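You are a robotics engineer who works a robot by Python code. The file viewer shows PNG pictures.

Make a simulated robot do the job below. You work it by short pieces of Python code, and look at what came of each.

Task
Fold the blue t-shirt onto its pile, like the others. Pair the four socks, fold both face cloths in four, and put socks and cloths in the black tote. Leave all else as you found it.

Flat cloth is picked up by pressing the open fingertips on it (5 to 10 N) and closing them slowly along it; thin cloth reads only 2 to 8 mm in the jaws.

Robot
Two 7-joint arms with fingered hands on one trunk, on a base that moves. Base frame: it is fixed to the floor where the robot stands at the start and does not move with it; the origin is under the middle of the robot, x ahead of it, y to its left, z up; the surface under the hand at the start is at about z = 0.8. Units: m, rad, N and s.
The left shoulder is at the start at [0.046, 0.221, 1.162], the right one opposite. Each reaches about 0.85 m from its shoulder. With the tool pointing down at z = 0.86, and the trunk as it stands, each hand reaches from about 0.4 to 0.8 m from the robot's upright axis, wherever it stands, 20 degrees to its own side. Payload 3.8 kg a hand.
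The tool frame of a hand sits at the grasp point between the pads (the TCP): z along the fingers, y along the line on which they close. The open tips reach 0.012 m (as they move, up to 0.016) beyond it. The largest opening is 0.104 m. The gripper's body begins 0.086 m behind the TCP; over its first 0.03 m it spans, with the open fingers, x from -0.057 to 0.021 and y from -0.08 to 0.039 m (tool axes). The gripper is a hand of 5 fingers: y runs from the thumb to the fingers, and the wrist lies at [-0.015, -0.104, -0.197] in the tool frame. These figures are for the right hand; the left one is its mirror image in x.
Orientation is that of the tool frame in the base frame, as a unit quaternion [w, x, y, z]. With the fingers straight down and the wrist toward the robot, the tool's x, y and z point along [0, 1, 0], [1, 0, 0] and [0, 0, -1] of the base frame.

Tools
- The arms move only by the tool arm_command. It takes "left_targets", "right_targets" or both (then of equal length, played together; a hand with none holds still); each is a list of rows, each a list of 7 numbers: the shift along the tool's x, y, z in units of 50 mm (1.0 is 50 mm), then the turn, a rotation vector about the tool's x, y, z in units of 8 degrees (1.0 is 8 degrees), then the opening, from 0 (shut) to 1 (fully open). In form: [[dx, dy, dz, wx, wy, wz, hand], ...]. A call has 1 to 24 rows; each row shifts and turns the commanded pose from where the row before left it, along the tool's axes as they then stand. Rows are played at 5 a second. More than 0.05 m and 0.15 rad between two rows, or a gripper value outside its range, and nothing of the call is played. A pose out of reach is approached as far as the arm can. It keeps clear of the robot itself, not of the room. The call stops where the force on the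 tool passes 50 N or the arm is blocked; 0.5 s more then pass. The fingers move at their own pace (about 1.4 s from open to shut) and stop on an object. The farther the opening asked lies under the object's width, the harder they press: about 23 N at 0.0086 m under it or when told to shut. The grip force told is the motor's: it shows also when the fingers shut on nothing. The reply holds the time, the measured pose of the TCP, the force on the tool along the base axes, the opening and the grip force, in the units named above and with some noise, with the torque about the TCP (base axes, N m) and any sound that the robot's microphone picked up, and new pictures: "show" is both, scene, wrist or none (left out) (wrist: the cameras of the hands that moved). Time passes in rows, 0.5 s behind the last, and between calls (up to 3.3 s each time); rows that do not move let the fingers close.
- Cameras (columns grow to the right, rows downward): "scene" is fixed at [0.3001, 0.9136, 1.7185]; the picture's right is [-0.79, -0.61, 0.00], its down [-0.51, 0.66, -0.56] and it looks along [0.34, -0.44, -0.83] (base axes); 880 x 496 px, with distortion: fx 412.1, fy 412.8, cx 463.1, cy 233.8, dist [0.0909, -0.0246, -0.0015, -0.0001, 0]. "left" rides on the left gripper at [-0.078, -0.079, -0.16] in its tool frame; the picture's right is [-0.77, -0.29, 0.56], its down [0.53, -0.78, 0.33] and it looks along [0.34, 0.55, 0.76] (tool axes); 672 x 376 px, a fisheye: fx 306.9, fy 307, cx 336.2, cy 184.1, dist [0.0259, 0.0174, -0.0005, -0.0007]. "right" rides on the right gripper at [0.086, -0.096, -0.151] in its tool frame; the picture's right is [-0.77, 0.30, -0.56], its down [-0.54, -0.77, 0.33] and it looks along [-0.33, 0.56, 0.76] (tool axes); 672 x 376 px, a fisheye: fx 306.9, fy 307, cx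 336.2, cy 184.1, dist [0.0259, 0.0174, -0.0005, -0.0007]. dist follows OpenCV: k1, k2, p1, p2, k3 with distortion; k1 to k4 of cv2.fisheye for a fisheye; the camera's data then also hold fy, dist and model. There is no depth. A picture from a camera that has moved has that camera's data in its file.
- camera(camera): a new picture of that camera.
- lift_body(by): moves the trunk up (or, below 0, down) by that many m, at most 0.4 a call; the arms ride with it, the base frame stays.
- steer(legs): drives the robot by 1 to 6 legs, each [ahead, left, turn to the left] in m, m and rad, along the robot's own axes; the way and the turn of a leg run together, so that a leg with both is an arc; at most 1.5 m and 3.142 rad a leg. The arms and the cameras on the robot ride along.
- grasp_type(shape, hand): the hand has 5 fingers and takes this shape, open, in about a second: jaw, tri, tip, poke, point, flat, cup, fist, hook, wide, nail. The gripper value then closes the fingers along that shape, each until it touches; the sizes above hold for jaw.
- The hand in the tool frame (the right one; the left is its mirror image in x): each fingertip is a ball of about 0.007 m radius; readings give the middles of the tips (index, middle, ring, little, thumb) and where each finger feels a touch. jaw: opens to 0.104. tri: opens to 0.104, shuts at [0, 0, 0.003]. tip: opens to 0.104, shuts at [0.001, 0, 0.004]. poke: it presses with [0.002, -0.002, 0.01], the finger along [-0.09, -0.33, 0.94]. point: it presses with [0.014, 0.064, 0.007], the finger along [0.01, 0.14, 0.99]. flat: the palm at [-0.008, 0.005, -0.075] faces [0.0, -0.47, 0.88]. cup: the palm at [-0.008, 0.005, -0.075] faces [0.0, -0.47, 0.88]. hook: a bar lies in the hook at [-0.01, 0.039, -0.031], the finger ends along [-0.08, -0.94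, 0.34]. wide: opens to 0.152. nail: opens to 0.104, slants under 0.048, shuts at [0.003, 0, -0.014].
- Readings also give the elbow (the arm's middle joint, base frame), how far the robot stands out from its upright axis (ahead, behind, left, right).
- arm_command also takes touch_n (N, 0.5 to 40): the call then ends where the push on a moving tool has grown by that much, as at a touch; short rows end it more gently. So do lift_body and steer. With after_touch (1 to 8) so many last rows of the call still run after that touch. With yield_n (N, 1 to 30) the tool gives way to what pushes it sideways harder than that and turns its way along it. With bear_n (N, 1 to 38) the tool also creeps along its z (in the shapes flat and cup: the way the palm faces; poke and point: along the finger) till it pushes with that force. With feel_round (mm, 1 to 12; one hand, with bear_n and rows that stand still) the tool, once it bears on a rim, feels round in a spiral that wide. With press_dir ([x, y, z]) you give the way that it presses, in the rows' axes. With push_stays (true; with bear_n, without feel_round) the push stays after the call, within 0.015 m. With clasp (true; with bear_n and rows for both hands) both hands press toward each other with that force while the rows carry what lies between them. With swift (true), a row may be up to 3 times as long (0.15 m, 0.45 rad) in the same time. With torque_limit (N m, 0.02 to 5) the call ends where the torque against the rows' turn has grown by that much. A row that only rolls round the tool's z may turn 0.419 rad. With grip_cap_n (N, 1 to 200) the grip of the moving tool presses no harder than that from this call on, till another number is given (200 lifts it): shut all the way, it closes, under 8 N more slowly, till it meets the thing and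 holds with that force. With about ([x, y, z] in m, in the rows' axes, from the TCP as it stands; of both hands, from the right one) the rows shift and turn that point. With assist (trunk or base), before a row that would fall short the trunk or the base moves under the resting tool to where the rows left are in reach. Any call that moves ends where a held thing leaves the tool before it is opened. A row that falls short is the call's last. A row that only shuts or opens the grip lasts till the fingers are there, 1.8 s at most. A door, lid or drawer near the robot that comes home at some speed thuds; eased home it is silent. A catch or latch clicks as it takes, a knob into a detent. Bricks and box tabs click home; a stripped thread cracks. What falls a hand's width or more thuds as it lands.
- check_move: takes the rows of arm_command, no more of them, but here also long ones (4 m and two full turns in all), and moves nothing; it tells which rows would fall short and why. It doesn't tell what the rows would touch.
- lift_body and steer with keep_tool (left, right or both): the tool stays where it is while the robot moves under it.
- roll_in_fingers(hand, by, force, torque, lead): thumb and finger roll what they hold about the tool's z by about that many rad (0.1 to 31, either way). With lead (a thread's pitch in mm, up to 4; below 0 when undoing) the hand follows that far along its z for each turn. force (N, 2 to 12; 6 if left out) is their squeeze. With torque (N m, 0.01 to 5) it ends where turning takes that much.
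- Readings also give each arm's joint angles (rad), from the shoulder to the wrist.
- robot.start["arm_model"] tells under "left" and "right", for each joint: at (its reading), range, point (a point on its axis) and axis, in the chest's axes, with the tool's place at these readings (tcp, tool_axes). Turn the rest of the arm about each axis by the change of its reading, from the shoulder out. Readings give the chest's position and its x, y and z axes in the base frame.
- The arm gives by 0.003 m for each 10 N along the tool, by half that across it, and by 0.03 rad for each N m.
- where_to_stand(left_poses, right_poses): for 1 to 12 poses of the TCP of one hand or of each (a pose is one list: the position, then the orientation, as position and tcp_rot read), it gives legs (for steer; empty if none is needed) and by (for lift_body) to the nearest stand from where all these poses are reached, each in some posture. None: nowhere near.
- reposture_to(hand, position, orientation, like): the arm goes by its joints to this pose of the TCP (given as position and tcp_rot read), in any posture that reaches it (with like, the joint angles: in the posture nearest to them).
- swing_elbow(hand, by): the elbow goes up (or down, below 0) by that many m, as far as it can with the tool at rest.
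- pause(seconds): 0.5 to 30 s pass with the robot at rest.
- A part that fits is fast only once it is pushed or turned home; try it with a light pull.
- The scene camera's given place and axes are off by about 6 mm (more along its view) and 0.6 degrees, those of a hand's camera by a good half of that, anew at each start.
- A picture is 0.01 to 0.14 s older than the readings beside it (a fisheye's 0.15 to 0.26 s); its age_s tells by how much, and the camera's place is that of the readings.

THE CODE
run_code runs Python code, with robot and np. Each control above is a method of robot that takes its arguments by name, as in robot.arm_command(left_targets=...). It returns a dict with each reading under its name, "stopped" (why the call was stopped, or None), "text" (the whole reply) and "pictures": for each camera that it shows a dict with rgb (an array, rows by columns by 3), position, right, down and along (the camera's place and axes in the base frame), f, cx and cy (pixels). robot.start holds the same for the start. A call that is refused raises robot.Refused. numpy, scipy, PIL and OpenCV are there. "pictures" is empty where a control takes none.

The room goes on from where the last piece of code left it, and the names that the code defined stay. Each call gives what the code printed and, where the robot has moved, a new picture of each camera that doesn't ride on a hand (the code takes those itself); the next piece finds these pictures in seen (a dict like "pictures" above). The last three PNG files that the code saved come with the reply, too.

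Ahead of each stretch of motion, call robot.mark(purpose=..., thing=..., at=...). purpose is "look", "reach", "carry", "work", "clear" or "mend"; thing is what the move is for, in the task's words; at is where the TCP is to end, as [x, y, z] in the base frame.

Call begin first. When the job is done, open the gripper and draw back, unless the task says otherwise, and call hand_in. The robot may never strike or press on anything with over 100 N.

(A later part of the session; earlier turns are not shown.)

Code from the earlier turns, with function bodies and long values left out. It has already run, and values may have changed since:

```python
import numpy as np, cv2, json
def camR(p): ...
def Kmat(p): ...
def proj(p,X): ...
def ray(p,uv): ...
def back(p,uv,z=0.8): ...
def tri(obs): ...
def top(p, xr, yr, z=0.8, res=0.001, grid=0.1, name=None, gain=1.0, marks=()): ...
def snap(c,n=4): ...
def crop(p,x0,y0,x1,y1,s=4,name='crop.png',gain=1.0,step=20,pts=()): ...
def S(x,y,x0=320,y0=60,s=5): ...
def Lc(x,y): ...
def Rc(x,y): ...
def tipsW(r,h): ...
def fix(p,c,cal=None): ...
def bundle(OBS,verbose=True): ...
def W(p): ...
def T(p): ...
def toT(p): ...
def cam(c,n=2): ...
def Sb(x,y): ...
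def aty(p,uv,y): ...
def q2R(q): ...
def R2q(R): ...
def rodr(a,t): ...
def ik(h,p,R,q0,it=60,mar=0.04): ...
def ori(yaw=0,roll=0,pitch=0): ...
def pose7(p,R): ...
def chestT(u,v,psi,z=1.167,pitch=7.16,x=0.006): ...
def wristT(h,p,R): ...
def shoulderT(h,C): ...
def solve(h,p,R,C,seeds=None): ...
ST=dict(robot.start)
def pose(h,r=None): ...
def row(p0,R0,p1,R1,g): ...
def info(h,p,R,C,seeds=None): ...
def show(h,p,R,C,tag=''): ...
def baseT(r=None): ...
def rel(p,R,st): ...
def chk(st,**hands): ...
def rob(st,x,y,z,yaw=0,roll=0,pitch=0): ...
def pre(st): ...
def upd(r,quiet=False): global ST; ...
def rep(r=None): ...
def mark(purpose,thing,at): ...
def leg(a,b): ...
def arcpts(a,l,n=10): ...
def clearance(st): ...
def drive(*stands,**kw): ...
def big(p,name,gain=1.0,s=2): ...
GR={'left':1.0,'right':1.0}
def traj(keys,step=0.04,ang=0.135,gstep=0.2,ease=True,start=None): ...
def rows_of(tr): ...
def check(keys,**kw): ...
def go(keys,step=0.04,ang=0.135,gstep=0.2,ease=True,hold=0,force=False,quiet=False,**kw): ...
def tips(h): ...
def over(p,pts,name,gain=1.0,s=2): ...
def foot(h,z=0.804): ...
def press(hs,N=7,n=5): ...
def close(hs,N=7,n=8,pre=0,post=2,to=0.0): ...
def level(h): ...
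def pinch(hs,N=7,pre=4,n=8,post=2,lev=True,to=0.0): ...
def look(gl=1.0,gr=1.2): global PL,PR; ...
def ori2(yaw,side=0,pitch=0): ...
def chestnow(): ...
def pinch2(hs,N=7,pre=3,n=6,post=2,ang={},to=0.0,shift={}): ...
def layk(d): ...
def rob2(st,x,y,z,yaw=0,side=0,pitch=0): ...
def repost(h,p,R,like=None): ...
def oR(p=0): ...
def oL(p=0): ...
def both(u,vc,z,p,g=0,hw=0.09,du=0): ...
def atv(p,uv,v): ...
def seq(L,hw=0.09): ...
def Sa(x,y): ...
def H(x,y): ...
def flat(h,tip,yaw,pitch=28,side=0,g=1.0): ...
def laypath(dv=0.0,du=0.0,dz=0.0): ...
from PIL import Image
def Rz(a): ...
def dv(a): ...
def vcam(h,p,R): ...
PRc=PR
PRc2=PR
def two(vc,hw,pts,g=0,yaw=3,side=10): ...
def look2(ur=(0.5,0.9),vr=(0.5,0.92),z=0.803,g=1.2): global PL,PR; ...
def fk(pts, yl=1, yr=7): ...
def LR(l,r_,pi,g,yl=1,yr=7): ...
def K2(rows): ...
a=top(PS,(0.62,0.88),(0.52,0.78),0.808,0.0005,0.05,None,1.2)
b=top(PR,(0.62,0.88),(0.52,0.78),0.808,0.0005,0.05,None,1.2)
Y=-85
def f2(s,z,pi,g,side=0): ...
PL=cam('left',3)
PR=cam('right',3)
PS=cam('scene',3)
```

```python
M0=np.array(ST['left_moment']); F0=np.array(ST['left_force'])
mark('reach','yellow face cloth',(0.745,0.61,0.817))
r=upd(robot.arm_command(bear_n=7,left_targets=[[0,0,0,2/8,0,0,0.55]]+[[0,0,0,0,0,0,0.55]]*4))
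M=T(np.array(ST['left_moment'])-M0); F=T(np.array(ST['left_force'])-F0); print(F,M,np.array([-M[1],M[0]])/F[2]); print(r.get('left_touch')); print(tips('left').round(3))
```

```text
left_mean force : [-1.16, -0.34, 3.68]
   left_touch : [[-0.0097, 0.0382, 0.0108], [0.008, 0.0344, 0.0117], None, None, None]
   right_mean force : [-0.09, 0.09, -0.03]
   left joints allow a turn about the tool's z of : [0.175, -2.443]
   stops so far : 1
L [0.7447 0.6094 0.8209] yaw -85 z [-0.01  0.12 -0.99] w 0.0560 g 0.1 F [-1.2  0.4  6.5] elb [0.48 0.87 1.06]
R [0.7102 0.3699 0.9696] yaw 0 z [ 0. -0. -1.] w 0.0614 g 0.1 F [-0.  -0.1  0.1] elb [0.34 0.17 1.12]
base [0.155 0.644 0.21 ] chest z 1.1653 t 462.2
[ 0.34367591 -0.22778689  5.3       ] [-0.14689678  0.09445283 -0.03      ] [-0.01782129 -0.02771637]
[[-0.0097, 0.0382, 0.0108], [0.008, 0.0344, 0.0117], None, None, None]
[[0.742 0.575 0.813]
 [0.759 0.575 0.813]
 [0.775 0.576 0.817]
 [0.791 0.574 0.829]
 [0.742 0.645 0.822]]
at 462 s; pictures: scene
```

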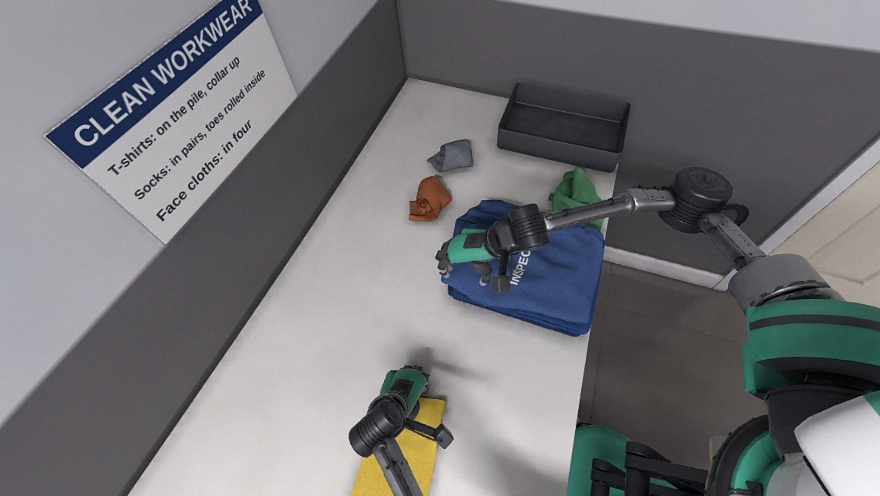

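```python
mark('reach','yellow face cloth',(0.745,0.61,0.817))
r=pinch2(['left'],N=7,pre=3,n=7,post=3,ang={'left':4.5})
print(r.get('left_touch')); print(tips('left').round(3))
PL=cam('left',3); PR=cam('right',3)
crop(PL,220,120,480,360,4,'a.png',1.3,10); crop(PR,0,40,200,200,5,'b.png',1.8,10)
```

```text
left_mean force : [-1.79, -0.09, 6.67]
   right_mean force : [-0.18, 0.05, -0.18]
   left joints allow a turn about the tool's z of : [0.175, -2.618]
   stops so far : 1
L [0.7442 0.6088 0.8196] yaw -85 z [ 0.    0.04 -1.  ] w 0.0131 g 22.9 F [-2.3  0.2  6.9] elb [0.47 0.88 1.05]
R [0.71   0.3699 0.9699] yaw 0 z [ 0. -0. -1.] w 0.0614 g 0.0 F [ 0.3  0.1 -0.4] elb [0.34 0.17 1.12]
base [0.155 0.644 0.21 ] chest z 1.1652 t 466.3
None
[[0.741 0.593 0.815]
 [0.757 0.596 0.816]
 [0.773 0.602 0.82 ]
 [0.788 0.603 0.831]
 [0.742 0.614 0.821]]
at 466 s; pictures: scene, a.png, b.png
```

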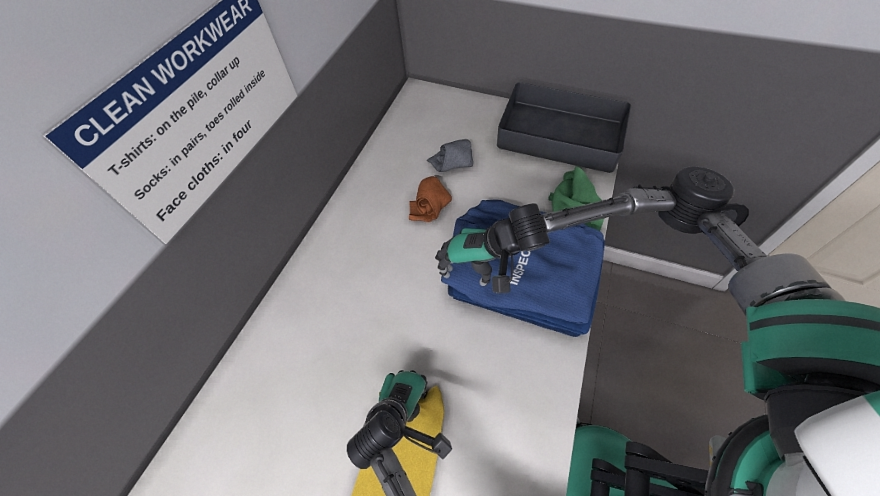

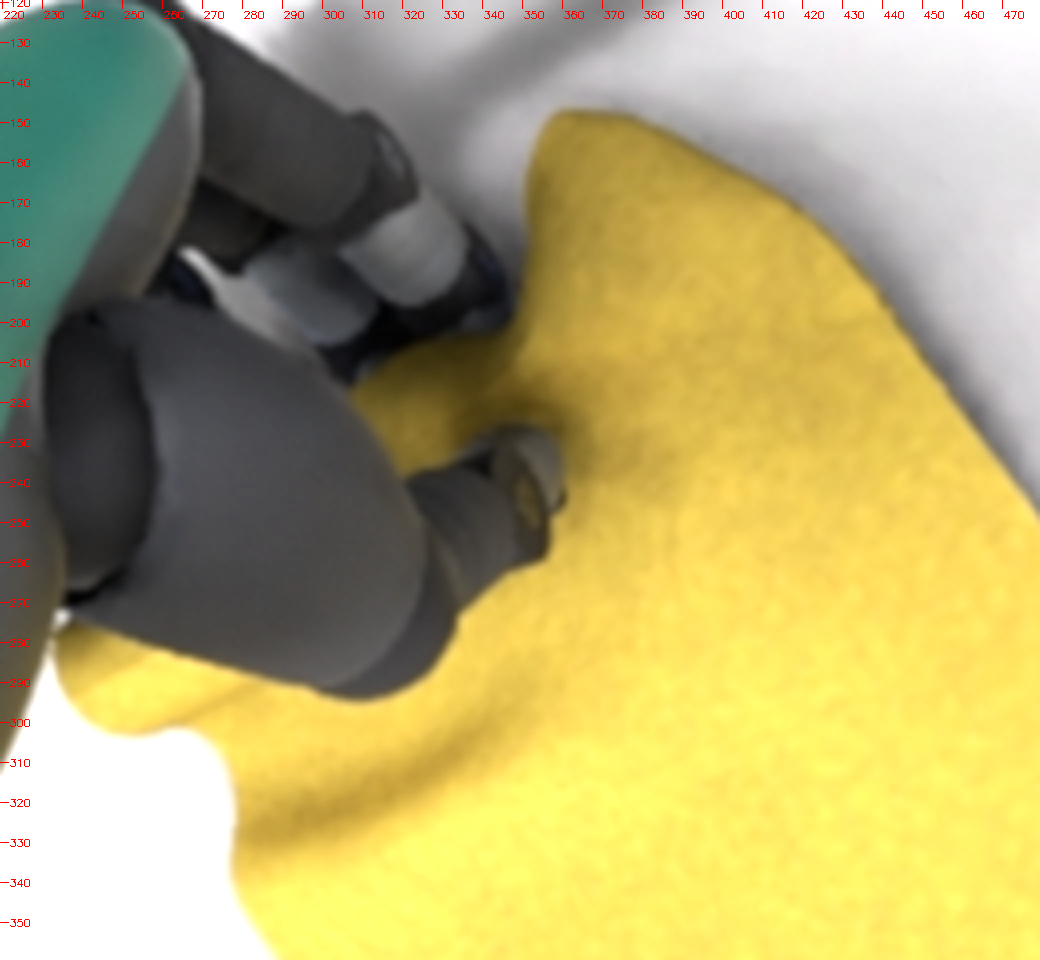

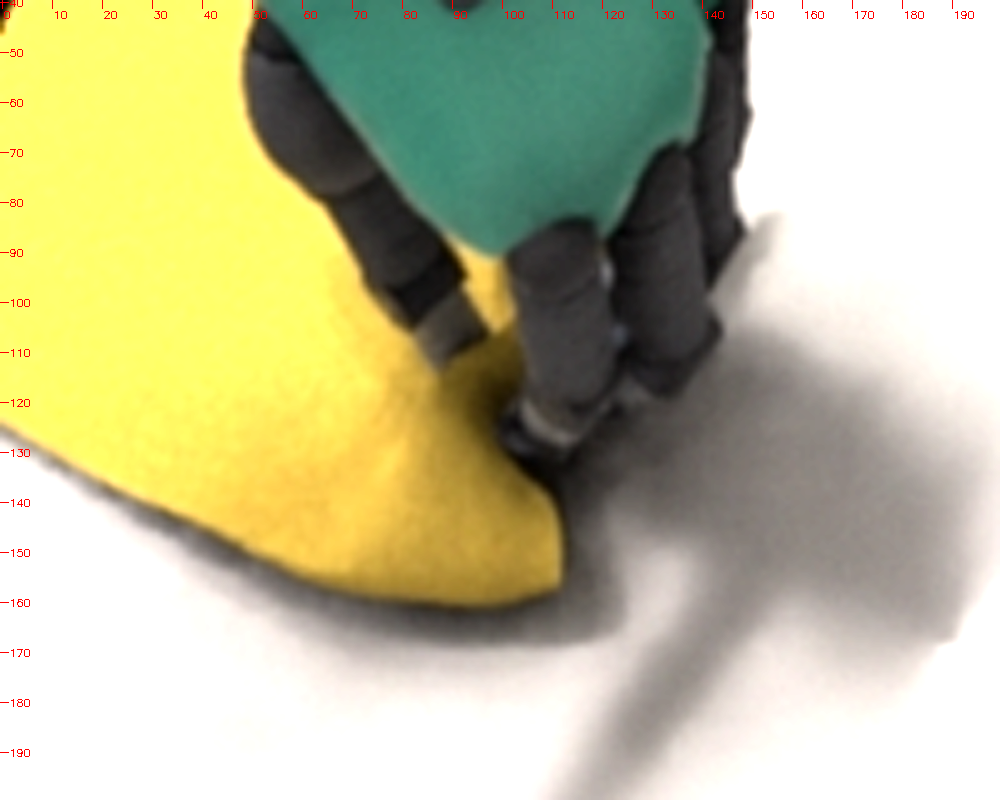

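```python
mark('work','yellow face cloth',f2(0.04,0.865,4,0)[0])
r=go({'left':[f2(0.027,0.84,0,0),f2(0.04,0.865,4,0)]},step=0.015)
PL=cam('left',3); PR=cam('right',3)
big(PL,'a.png',1.2); crop(PR,0,0,200,200,5,'b.png',1.8,10)
```

```text
left joints allow a turn about the tool's z of : [0.524, -2.967]
   stops so far : 1
L [0.7442 0.6262 0.8617] yaw -85 z [ 0.   -0.06 -1.  ] w 0.0098 g 22.8 F [-1.3  0.2  0.4] elb [0.47 0.92 1.05]
R [0.7106 0.3698 0.9696] yaw 0 z [ 0. -0. -1.] w 0.0614 g 0.0 F [-0.4 -0.3  0.1] elb [0.34 0.17 1.12]
base [0.155 0.644 0.21 ] chest z 1.1652 t 467.7
at 468 s; pictures: scene, a.png, b.png
```

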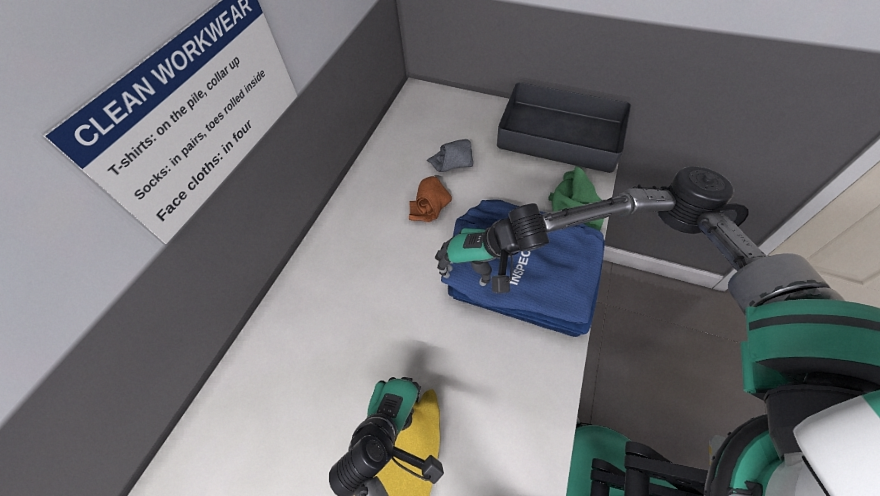

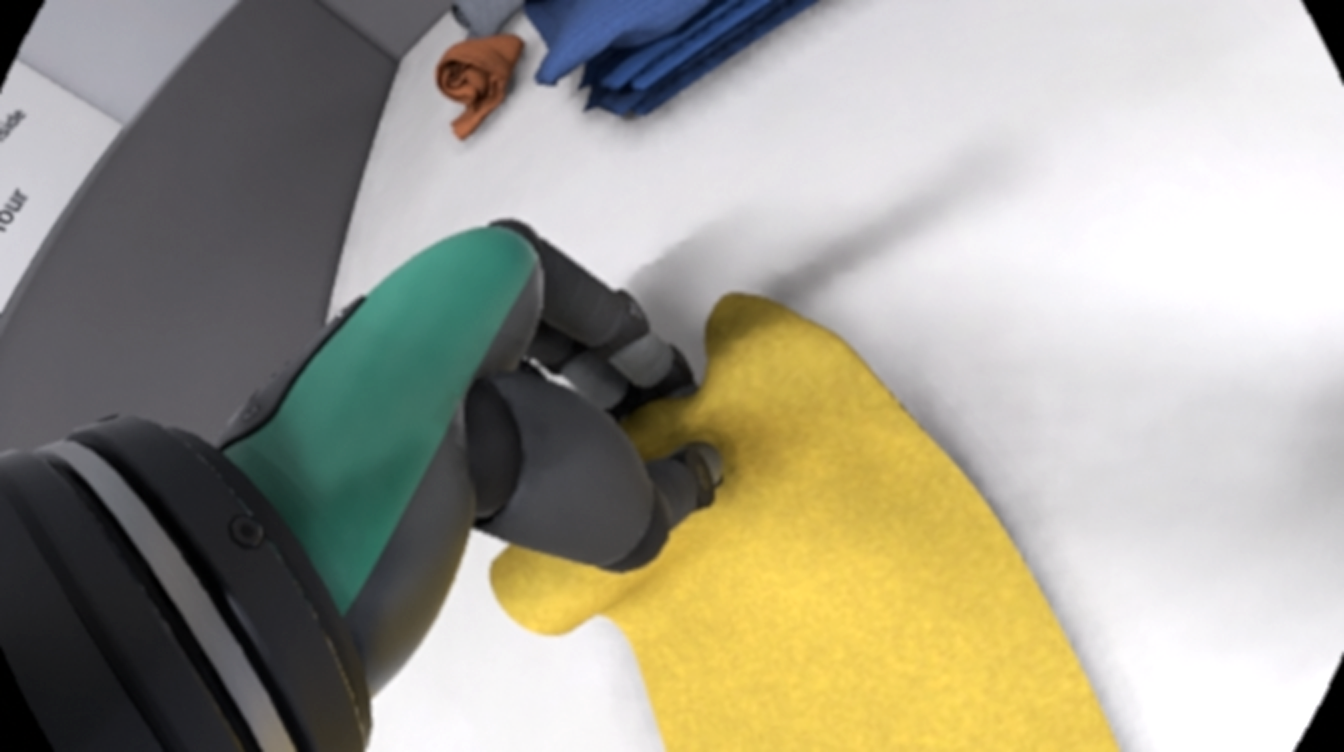

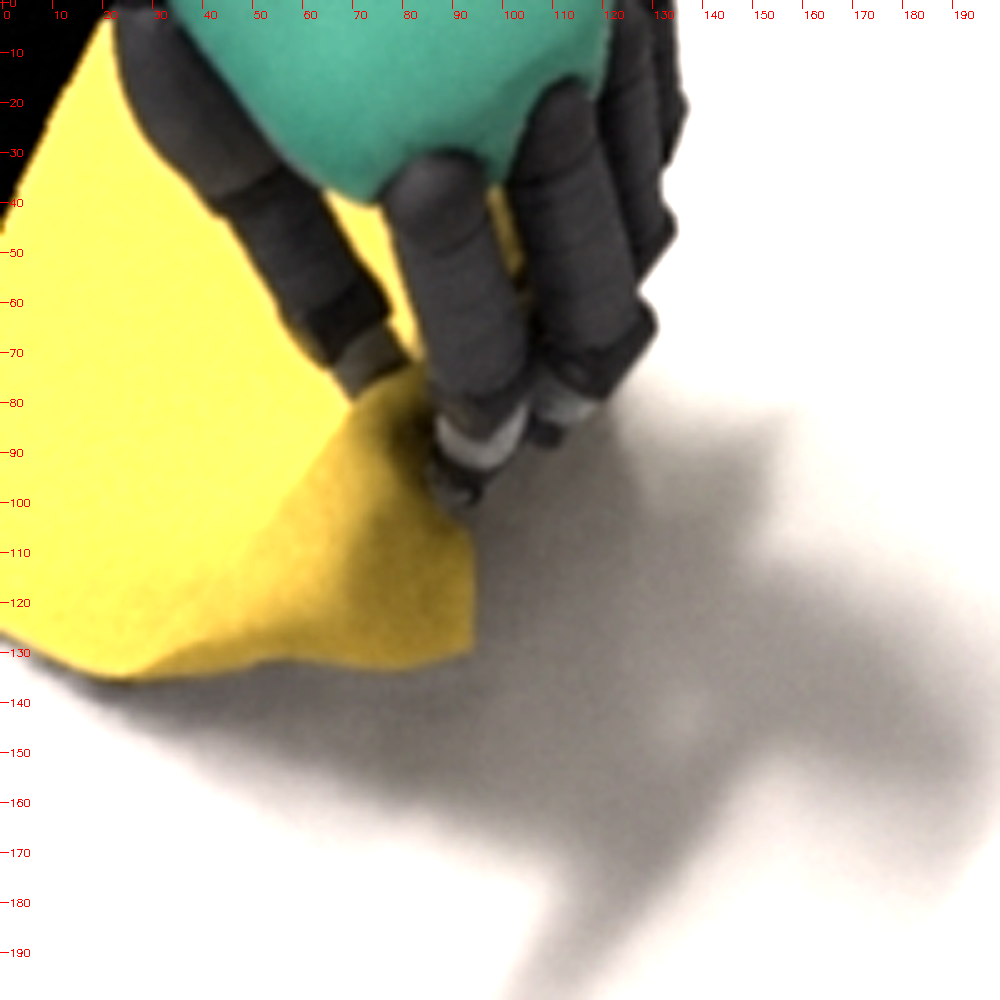

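```python
mark('work','yellow face cloth',f2(0.16,0.88,28,0)[0])
r=go({'left':[f2(0.065,0.885,10,0),f2(0.11,0.895,20,0),f2(0.16,0.88,30,0)]},step=0.02)
PL=cam('left',3); PR=cam('right',3); PS=cam('scene',3)
big(PL,'a.png',1.2); crop(PR,0,0,200,200,5,'b.png',1.5,10)
a=top(PL,(0.58,0.9),(0.6,0.95),0.808,0.0007,0.05,None,1.2); b=top(PS,(0.58,0.9),(0.6,0.95),0.808,0.0007,0.05,None,1.2)
Image.fromarray(np.hstack([a,b])).save('c.png')
```

```text
left joints allow a turn about the tool's z of : [0.873, -0.873]
   stops so far : 1
L [0.7328 0.7447 0.8789] yaw -85 z [ 0.04 -0.5  -0.87] w 0.0058 g 23.3 F [-1.4 -0.4  1.2] elb [0.41 1.   1.01]
R [0.7107 0.3699 0.9695] yaw 0 z [ 0. -0. -1.] w 0.0614 g 0.1 F [-0.2 -0.  -0.1] elb [0.34 0.17 1.12]
base [0.155 0.644 0.21 ] chest z 1.166 t 469.8
at 470 s; pictures: scene, a.png, b.png, c.png
```

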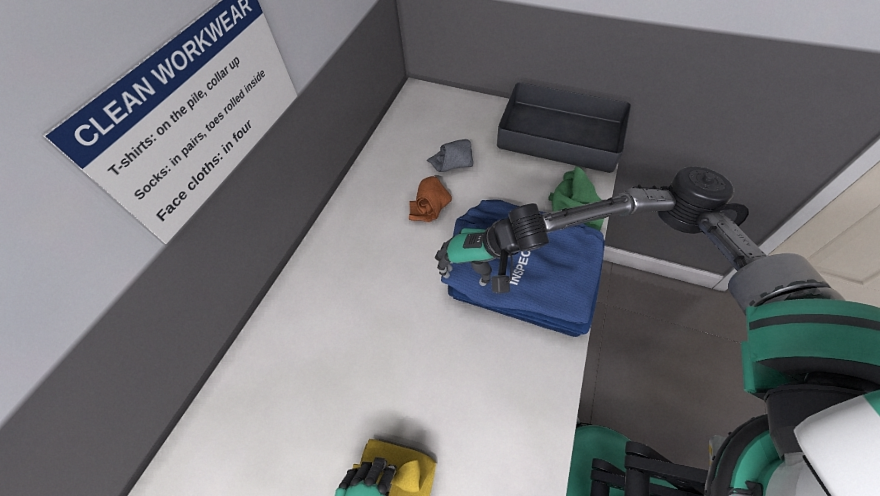

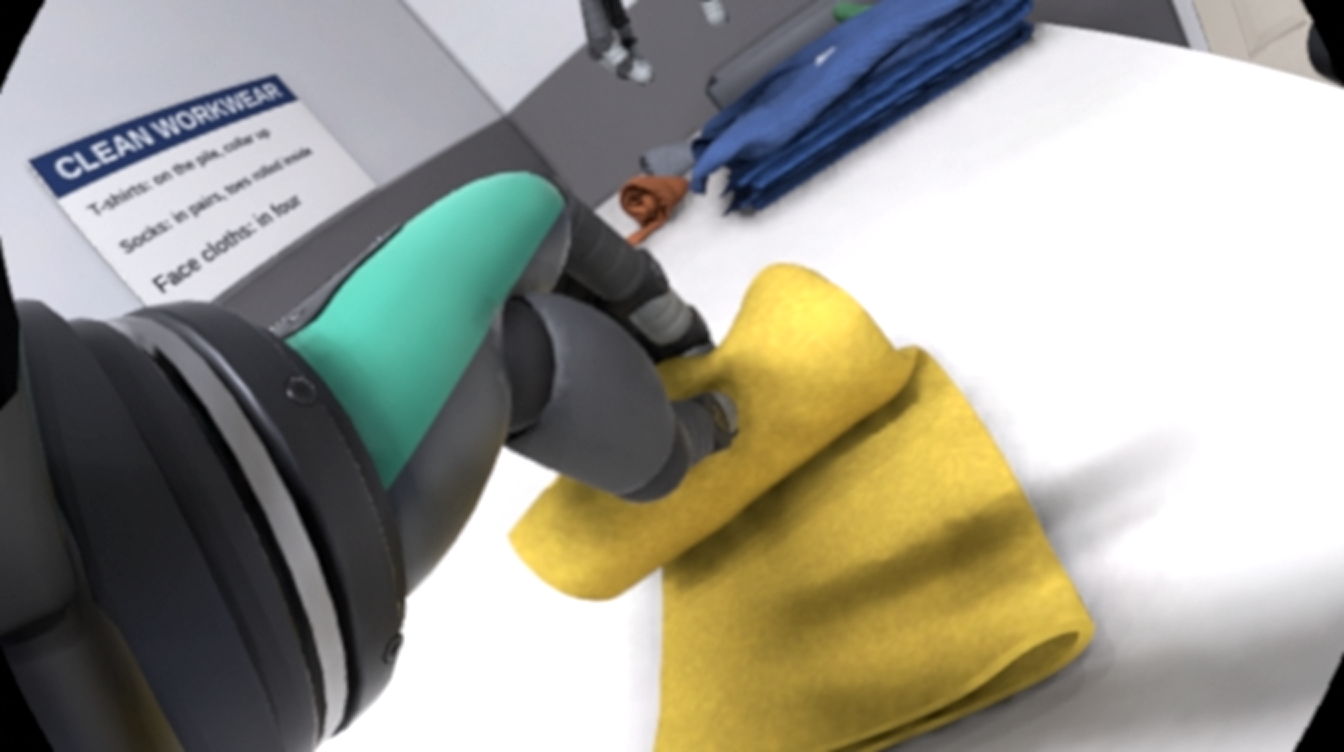

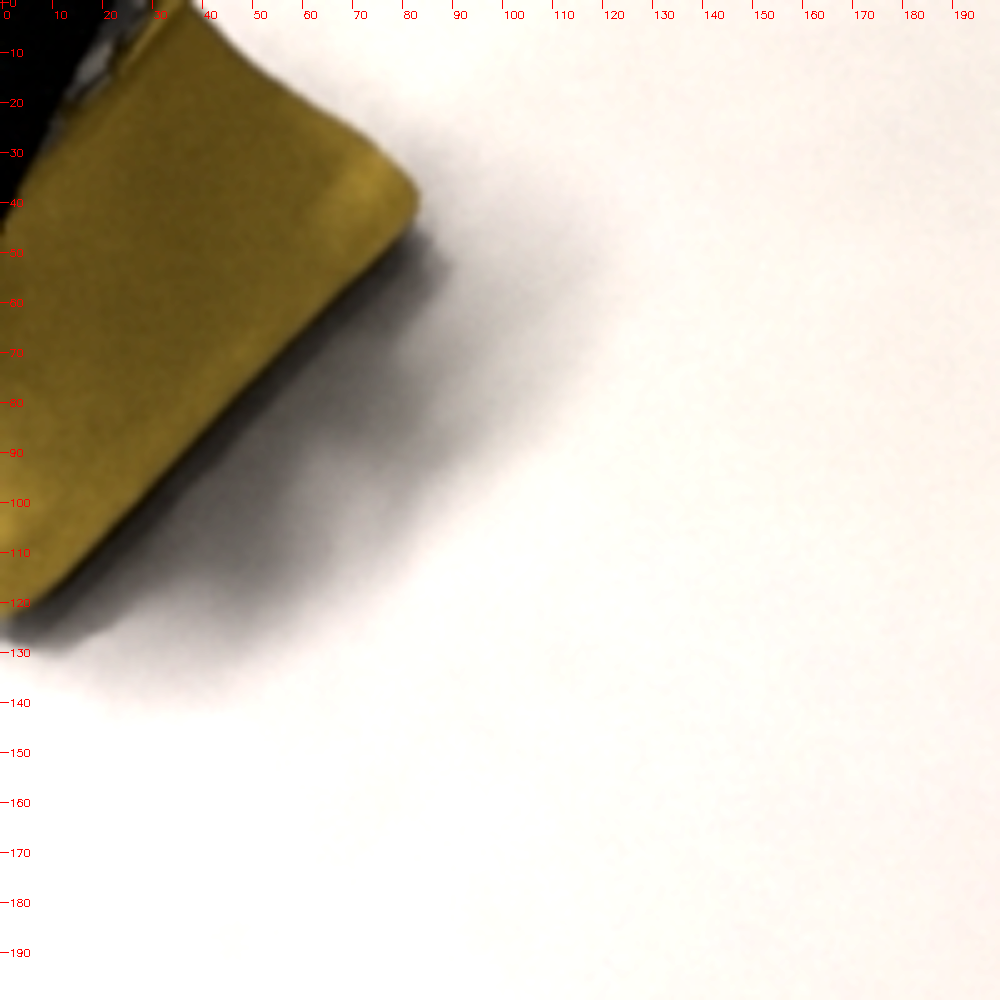

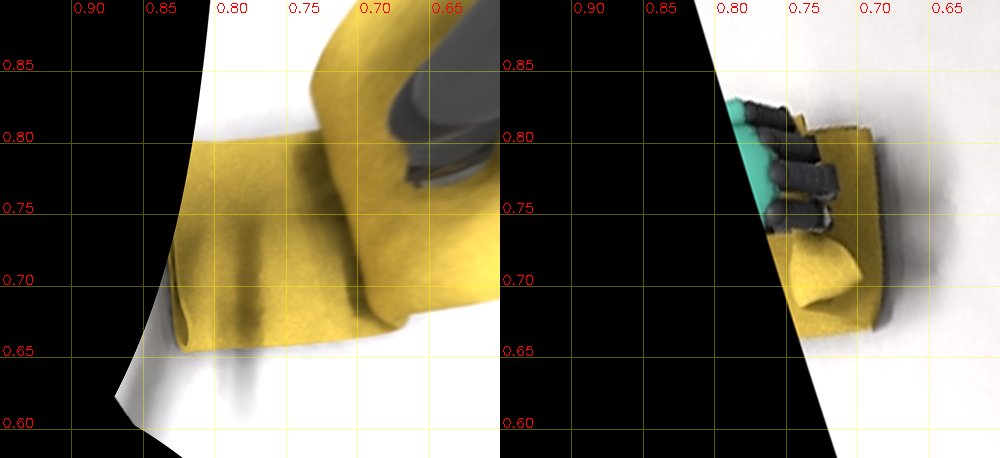

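```python
mark('work','yellow face cloth',f2(0.188,0.846,38,0)[0])
r=go({'left':[f2(0.178,0.865,35,0),f2(0.188,0.846,38,0)]},step=0.015,quiet=True)
mark('clear','yellow face cloth',f2(0.205,0.848,15,0.7)[0])
r=go({'left':[f2(0.193,0.847,30,0.3),f2(0.205,0.848,14,0.75)]},step=0.015,gstep=0.15,hold=1)
PL=cam('left',3); PS=cam('scene',3)
big(PL,'a.png',1.2); crop(PS,320,410,460,496,7,'b.png',1.2,10)
print(tips('left').round(3))
```

```text
left joints allow a turn about the tool's z of : [0.873, -4.014]
   stops so far : 1
L [0.7288 0.7897 0.8483] yaw -85 z [ 0.02 -0.25 -0.97] w 0.0766 g 0.0 F [-1.3 -0.4  1.2] elb [0.41 1.02 1.02]
R [0.7107 0.37   0.9695] yaw 0 z [ 0. -0. -1.] w 0.0614 g 0.1 F [ 0.   0.1 -0.2] elb [0.34 0.17 1.12]
base [0.155 0.644 0.21 ] chest z 1.1661 t 473.3
[[0.727 0.744 0.856]
 [0.745 0.745 0.856]
 [0.76  0.748 0.86 ]
 [0.774 0.756 0.872]
 [0.725 0.835 0.834]]
at 474 s; pictures: scene, a.png, b.png
```

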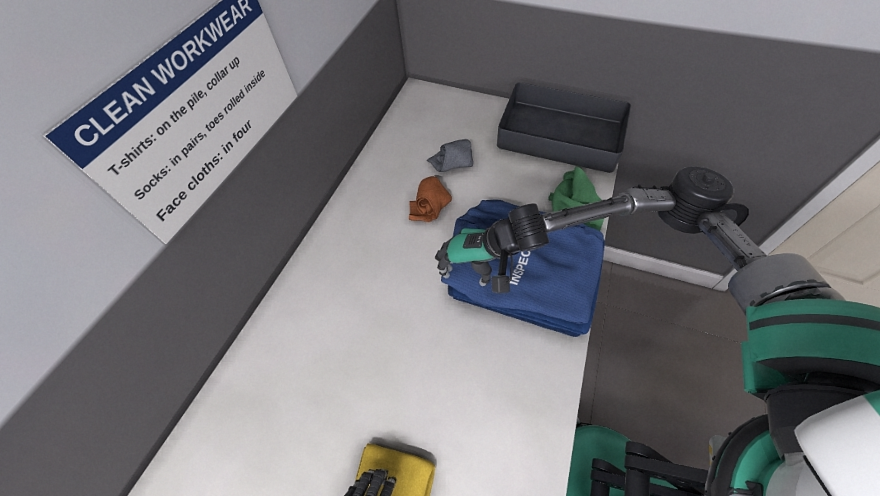

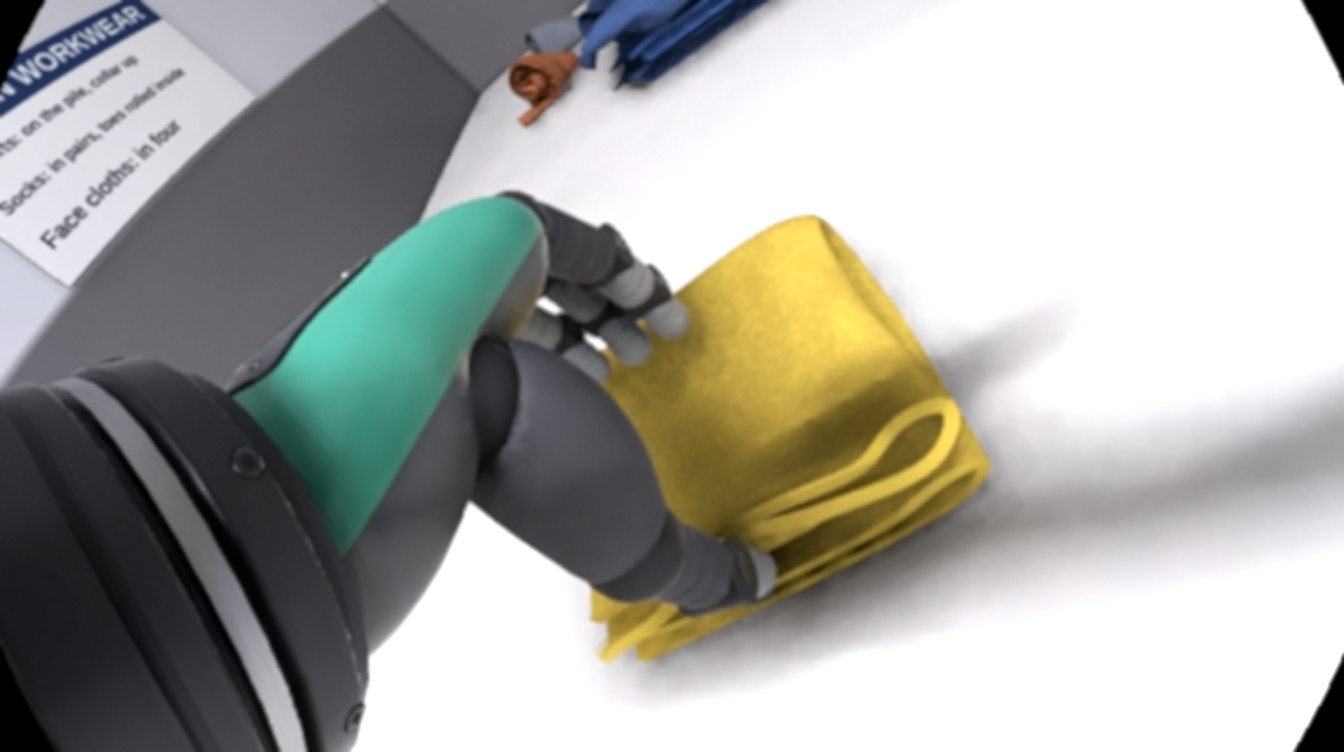

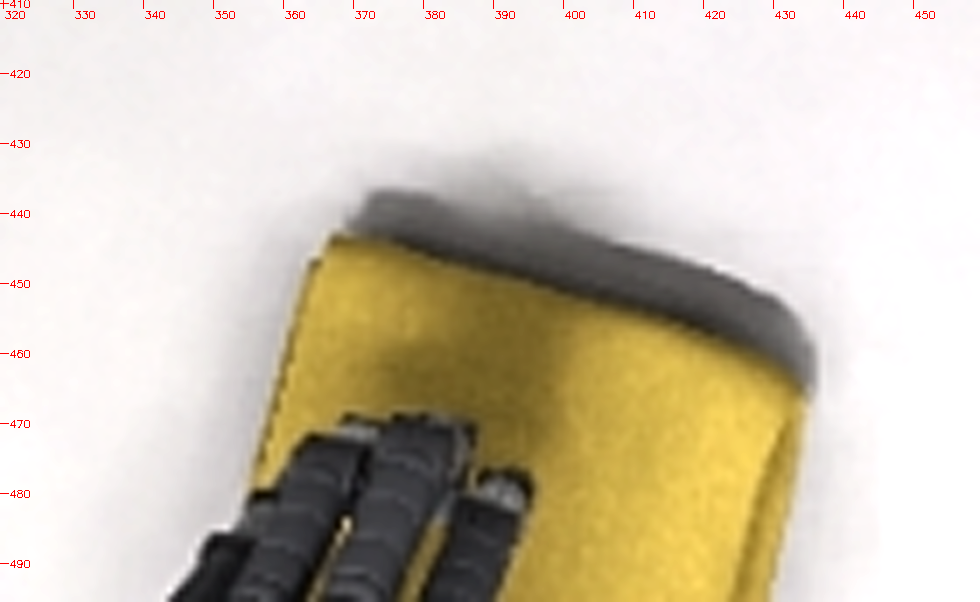

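```python
mark('clear','yellow face cloth',f2(0.245,0.92,5,0.75)[0])
r=go({'left':[f2(0.23,0.85,10,0.8),f2(0.245,0.875,8,0.8),f2(0.245,0.92,5,0.8)]},step=0.025)
PL=cam('left',3); PS=cam('scene',3)
big(PL,'a.png',1.2)
a=top(PL,(0.58,0.9),(0.6,0.95),0.82,0.0005,0.05,'b.png',1.2)
```

```text
left joints allow a turn about the tool's z of : [1.047, -4.189]
   stops so far : 1
L [0.7259 0.8281 0.9203] yaw -85 z [ 0.01 -0.08 -1.  ] w 0.0822 g 0.1 F [-1.5 -0.4  0.4] elb [0.42 1.04 1.06]
R [0.7106 0.37   0.9695] yaw 0 z [ 0. -0. -1.] w 0.0614 g 0.1 F [-0.2  0.1  0. ] elb [0.34 0.17 1.12]
base [0.155 0.644 0.21 ] chest z 1.1658 t 475.1
at 475 s; pictures: scene, a.png, b.png
```

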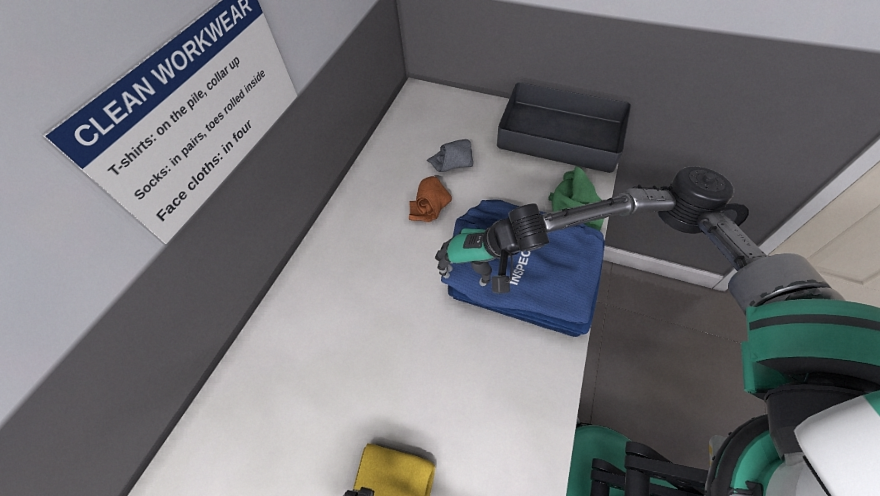

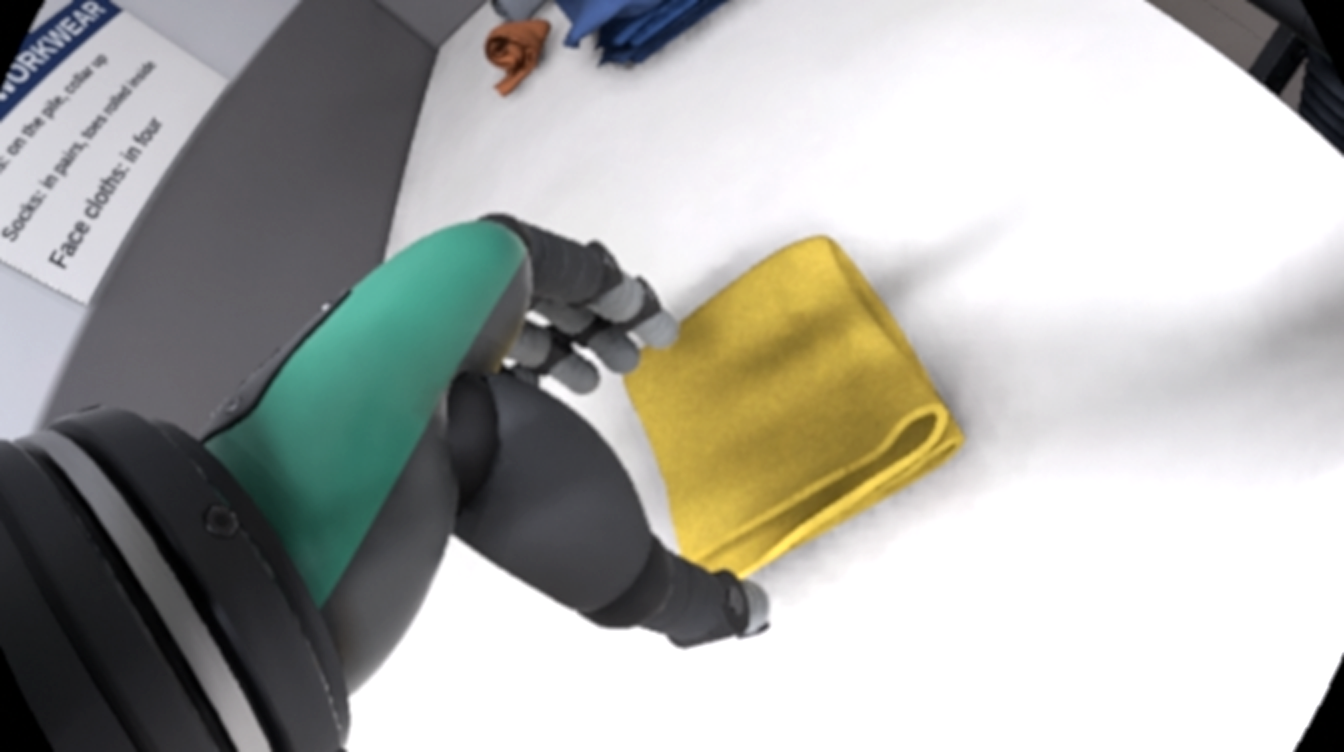

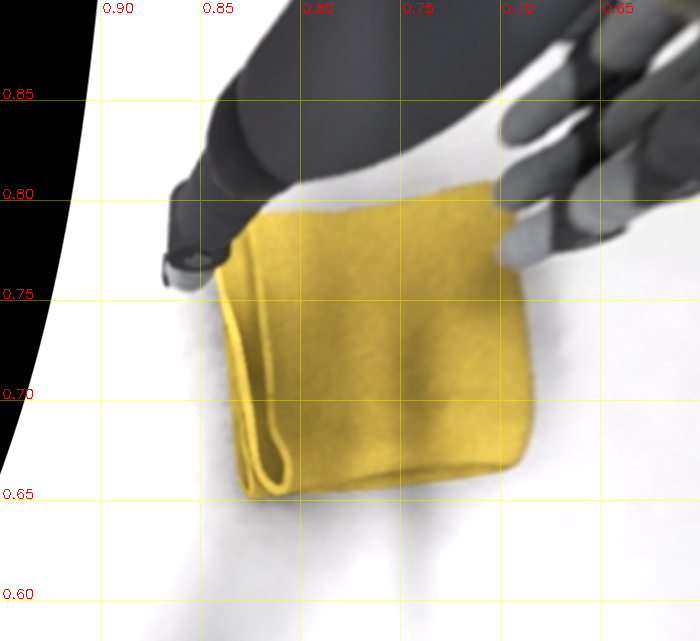

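```python
PS=cam('scene',6)
crop(PS,535,155,625,245,10,'a.png',1.3,10)
for nm in ('PRc','PRc2','PLg1'):
    p=globals()[nm]; print(nm,p['position'].round(3),proj(p,np.array([0.5,-0.05,0.82])).round())
def around(p,X,r,s,name,gain=1.4):
    c=proj(p,np.array(X)); H,Wd=p['rgb'].shape[:2]
    x0=int(max(0,c[0]-r));x1=int(min(Wd,c[0]+r));y0=int(max(0,c[1]-r));y1=int(min(H,c[1]+r))
    return crop(p,x0,y0,x1,y1,s,name,gain,10 if r<90 else 20)
around(PRc,(0.5,-0.05,0.82),150,4,'b.png'); around(PRc2,(0.5,-0.05,0.82),150,4,'c.png')
```

```text
PRc [ 0.594 -0.135  1.144] [ 79. 162.]
PRc2 [ 0.584 -0.032  1.144] [ 97. 267.]
PLg1 [0.546 0.227 1.159] [416.  82.]
at 475 s; pictures: a.png, b.png, c.png
```

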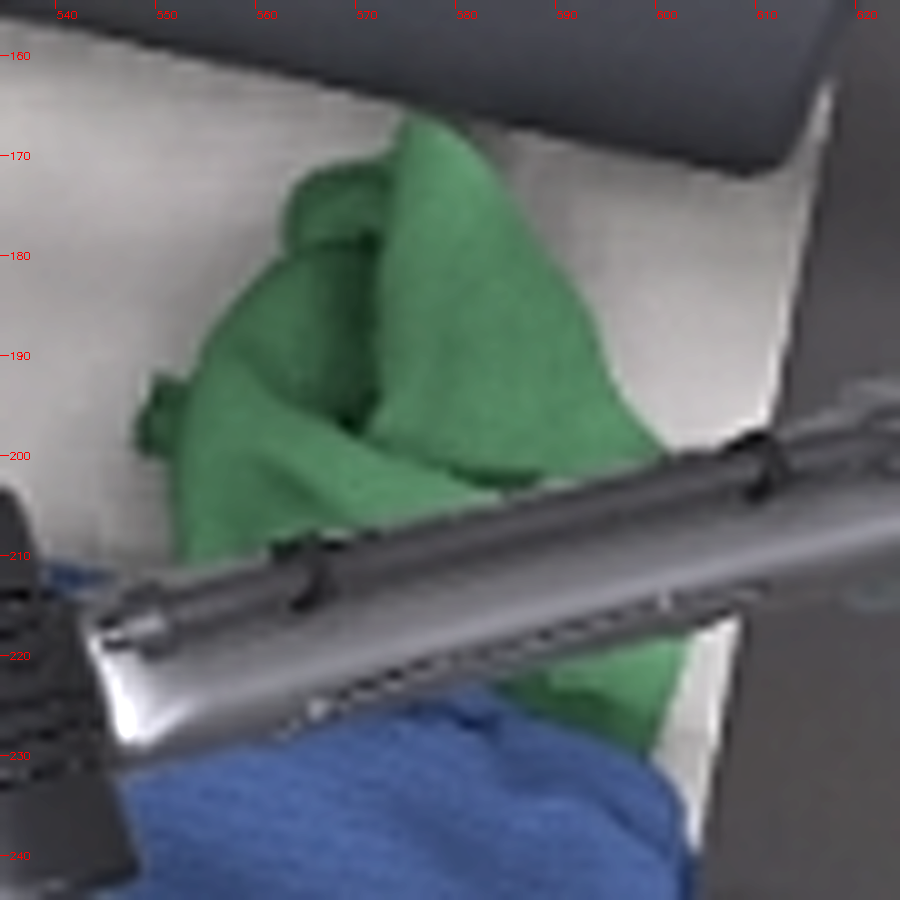

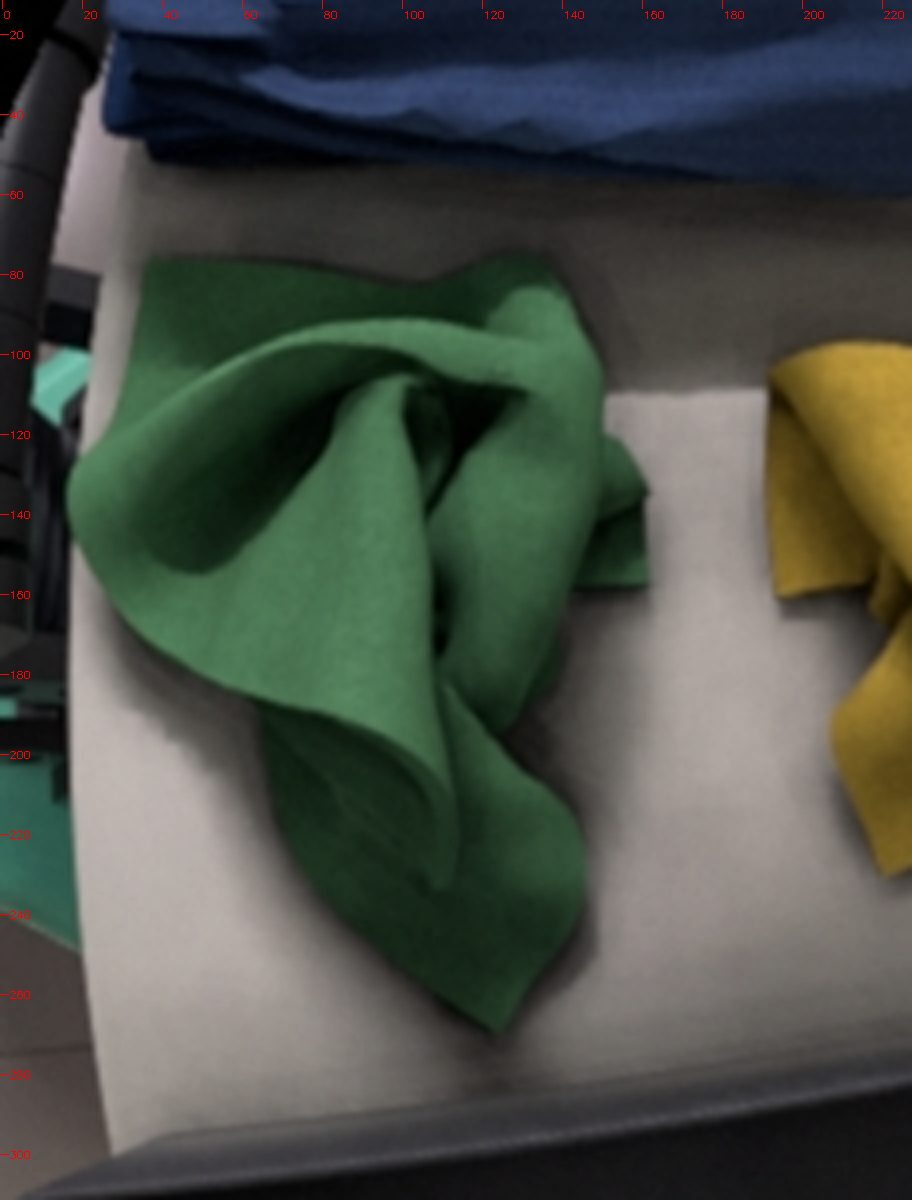

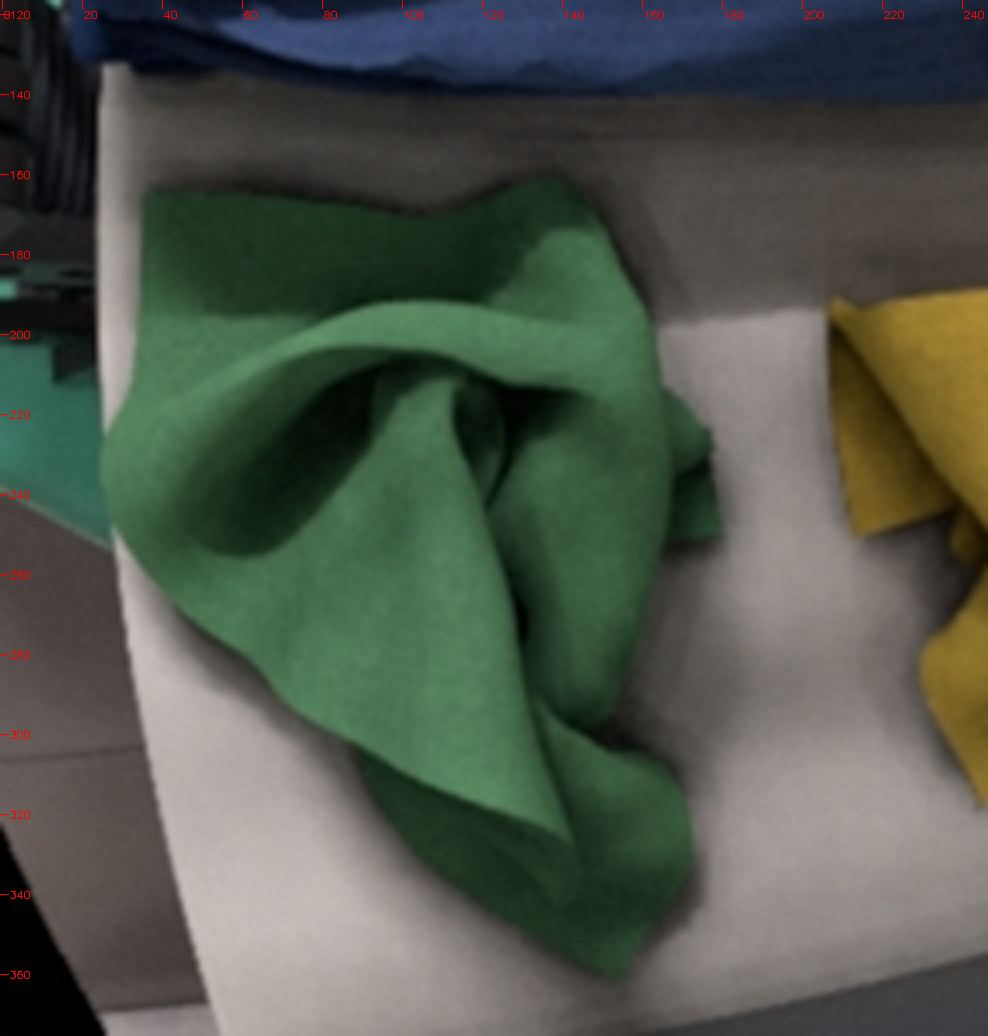

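```python
mark('reach','green face cloth',(0.645,0.262,0.97))
r=drive((0.09,0.535,0))
r=upd(robot.grasp_type(shape='tip',hand='right'),quiet=True); GR['right']=1.0
G1=np.array([0.434,0.06])
d45=dv(-45)[:2]
cG=G1+d45*0.024
K={'right':[((0.54,0.13,0.95),ori2(-25,0,0),0.7),((*cG,0.89),ori2(-45,0,2),0.5),((*cG,0.817),ori2(-45,0,2),0.5),((0.47,0.02,1.0),ori2(-45,0,5),0),((0.49,0.0,1.2),ori2(-35,0,20),0),((0.53,0.06,1.28),ori2(-25,0,30),0),((0.6,0.3,1.28),ori2(-5,0,30),0),((0.62,0.47,1.24),ori2(10,10,20),0)]}
print(check(K))
PL=cam('left',3); PR=cam('right',3); big(PR,'a.png',1.2); big(PL,'b.png',1.2)
```

```text
stops so far : 1
L [0.6631 0.7175 0.9198] yaw -85 z [ 0.01 -0.08 -1.  ] w 0.0822 g 0.0 F [-1.5 -0.2  1.3] elb [0.35 0.93 1.06]
R [0.6464 0.259  0.9694] yaw 0 z [ 0. -0. -1.] w 0.0614 g 0.1 F [-0.3  0.3 -0.4] elb [0.27 0.06 1.12]
base [0.093 0.538 0.038] chest z 1.1658 t 477.2
(35, 'every row is in reach')
at 478 s; pictures: scene, a.png, b.png
```

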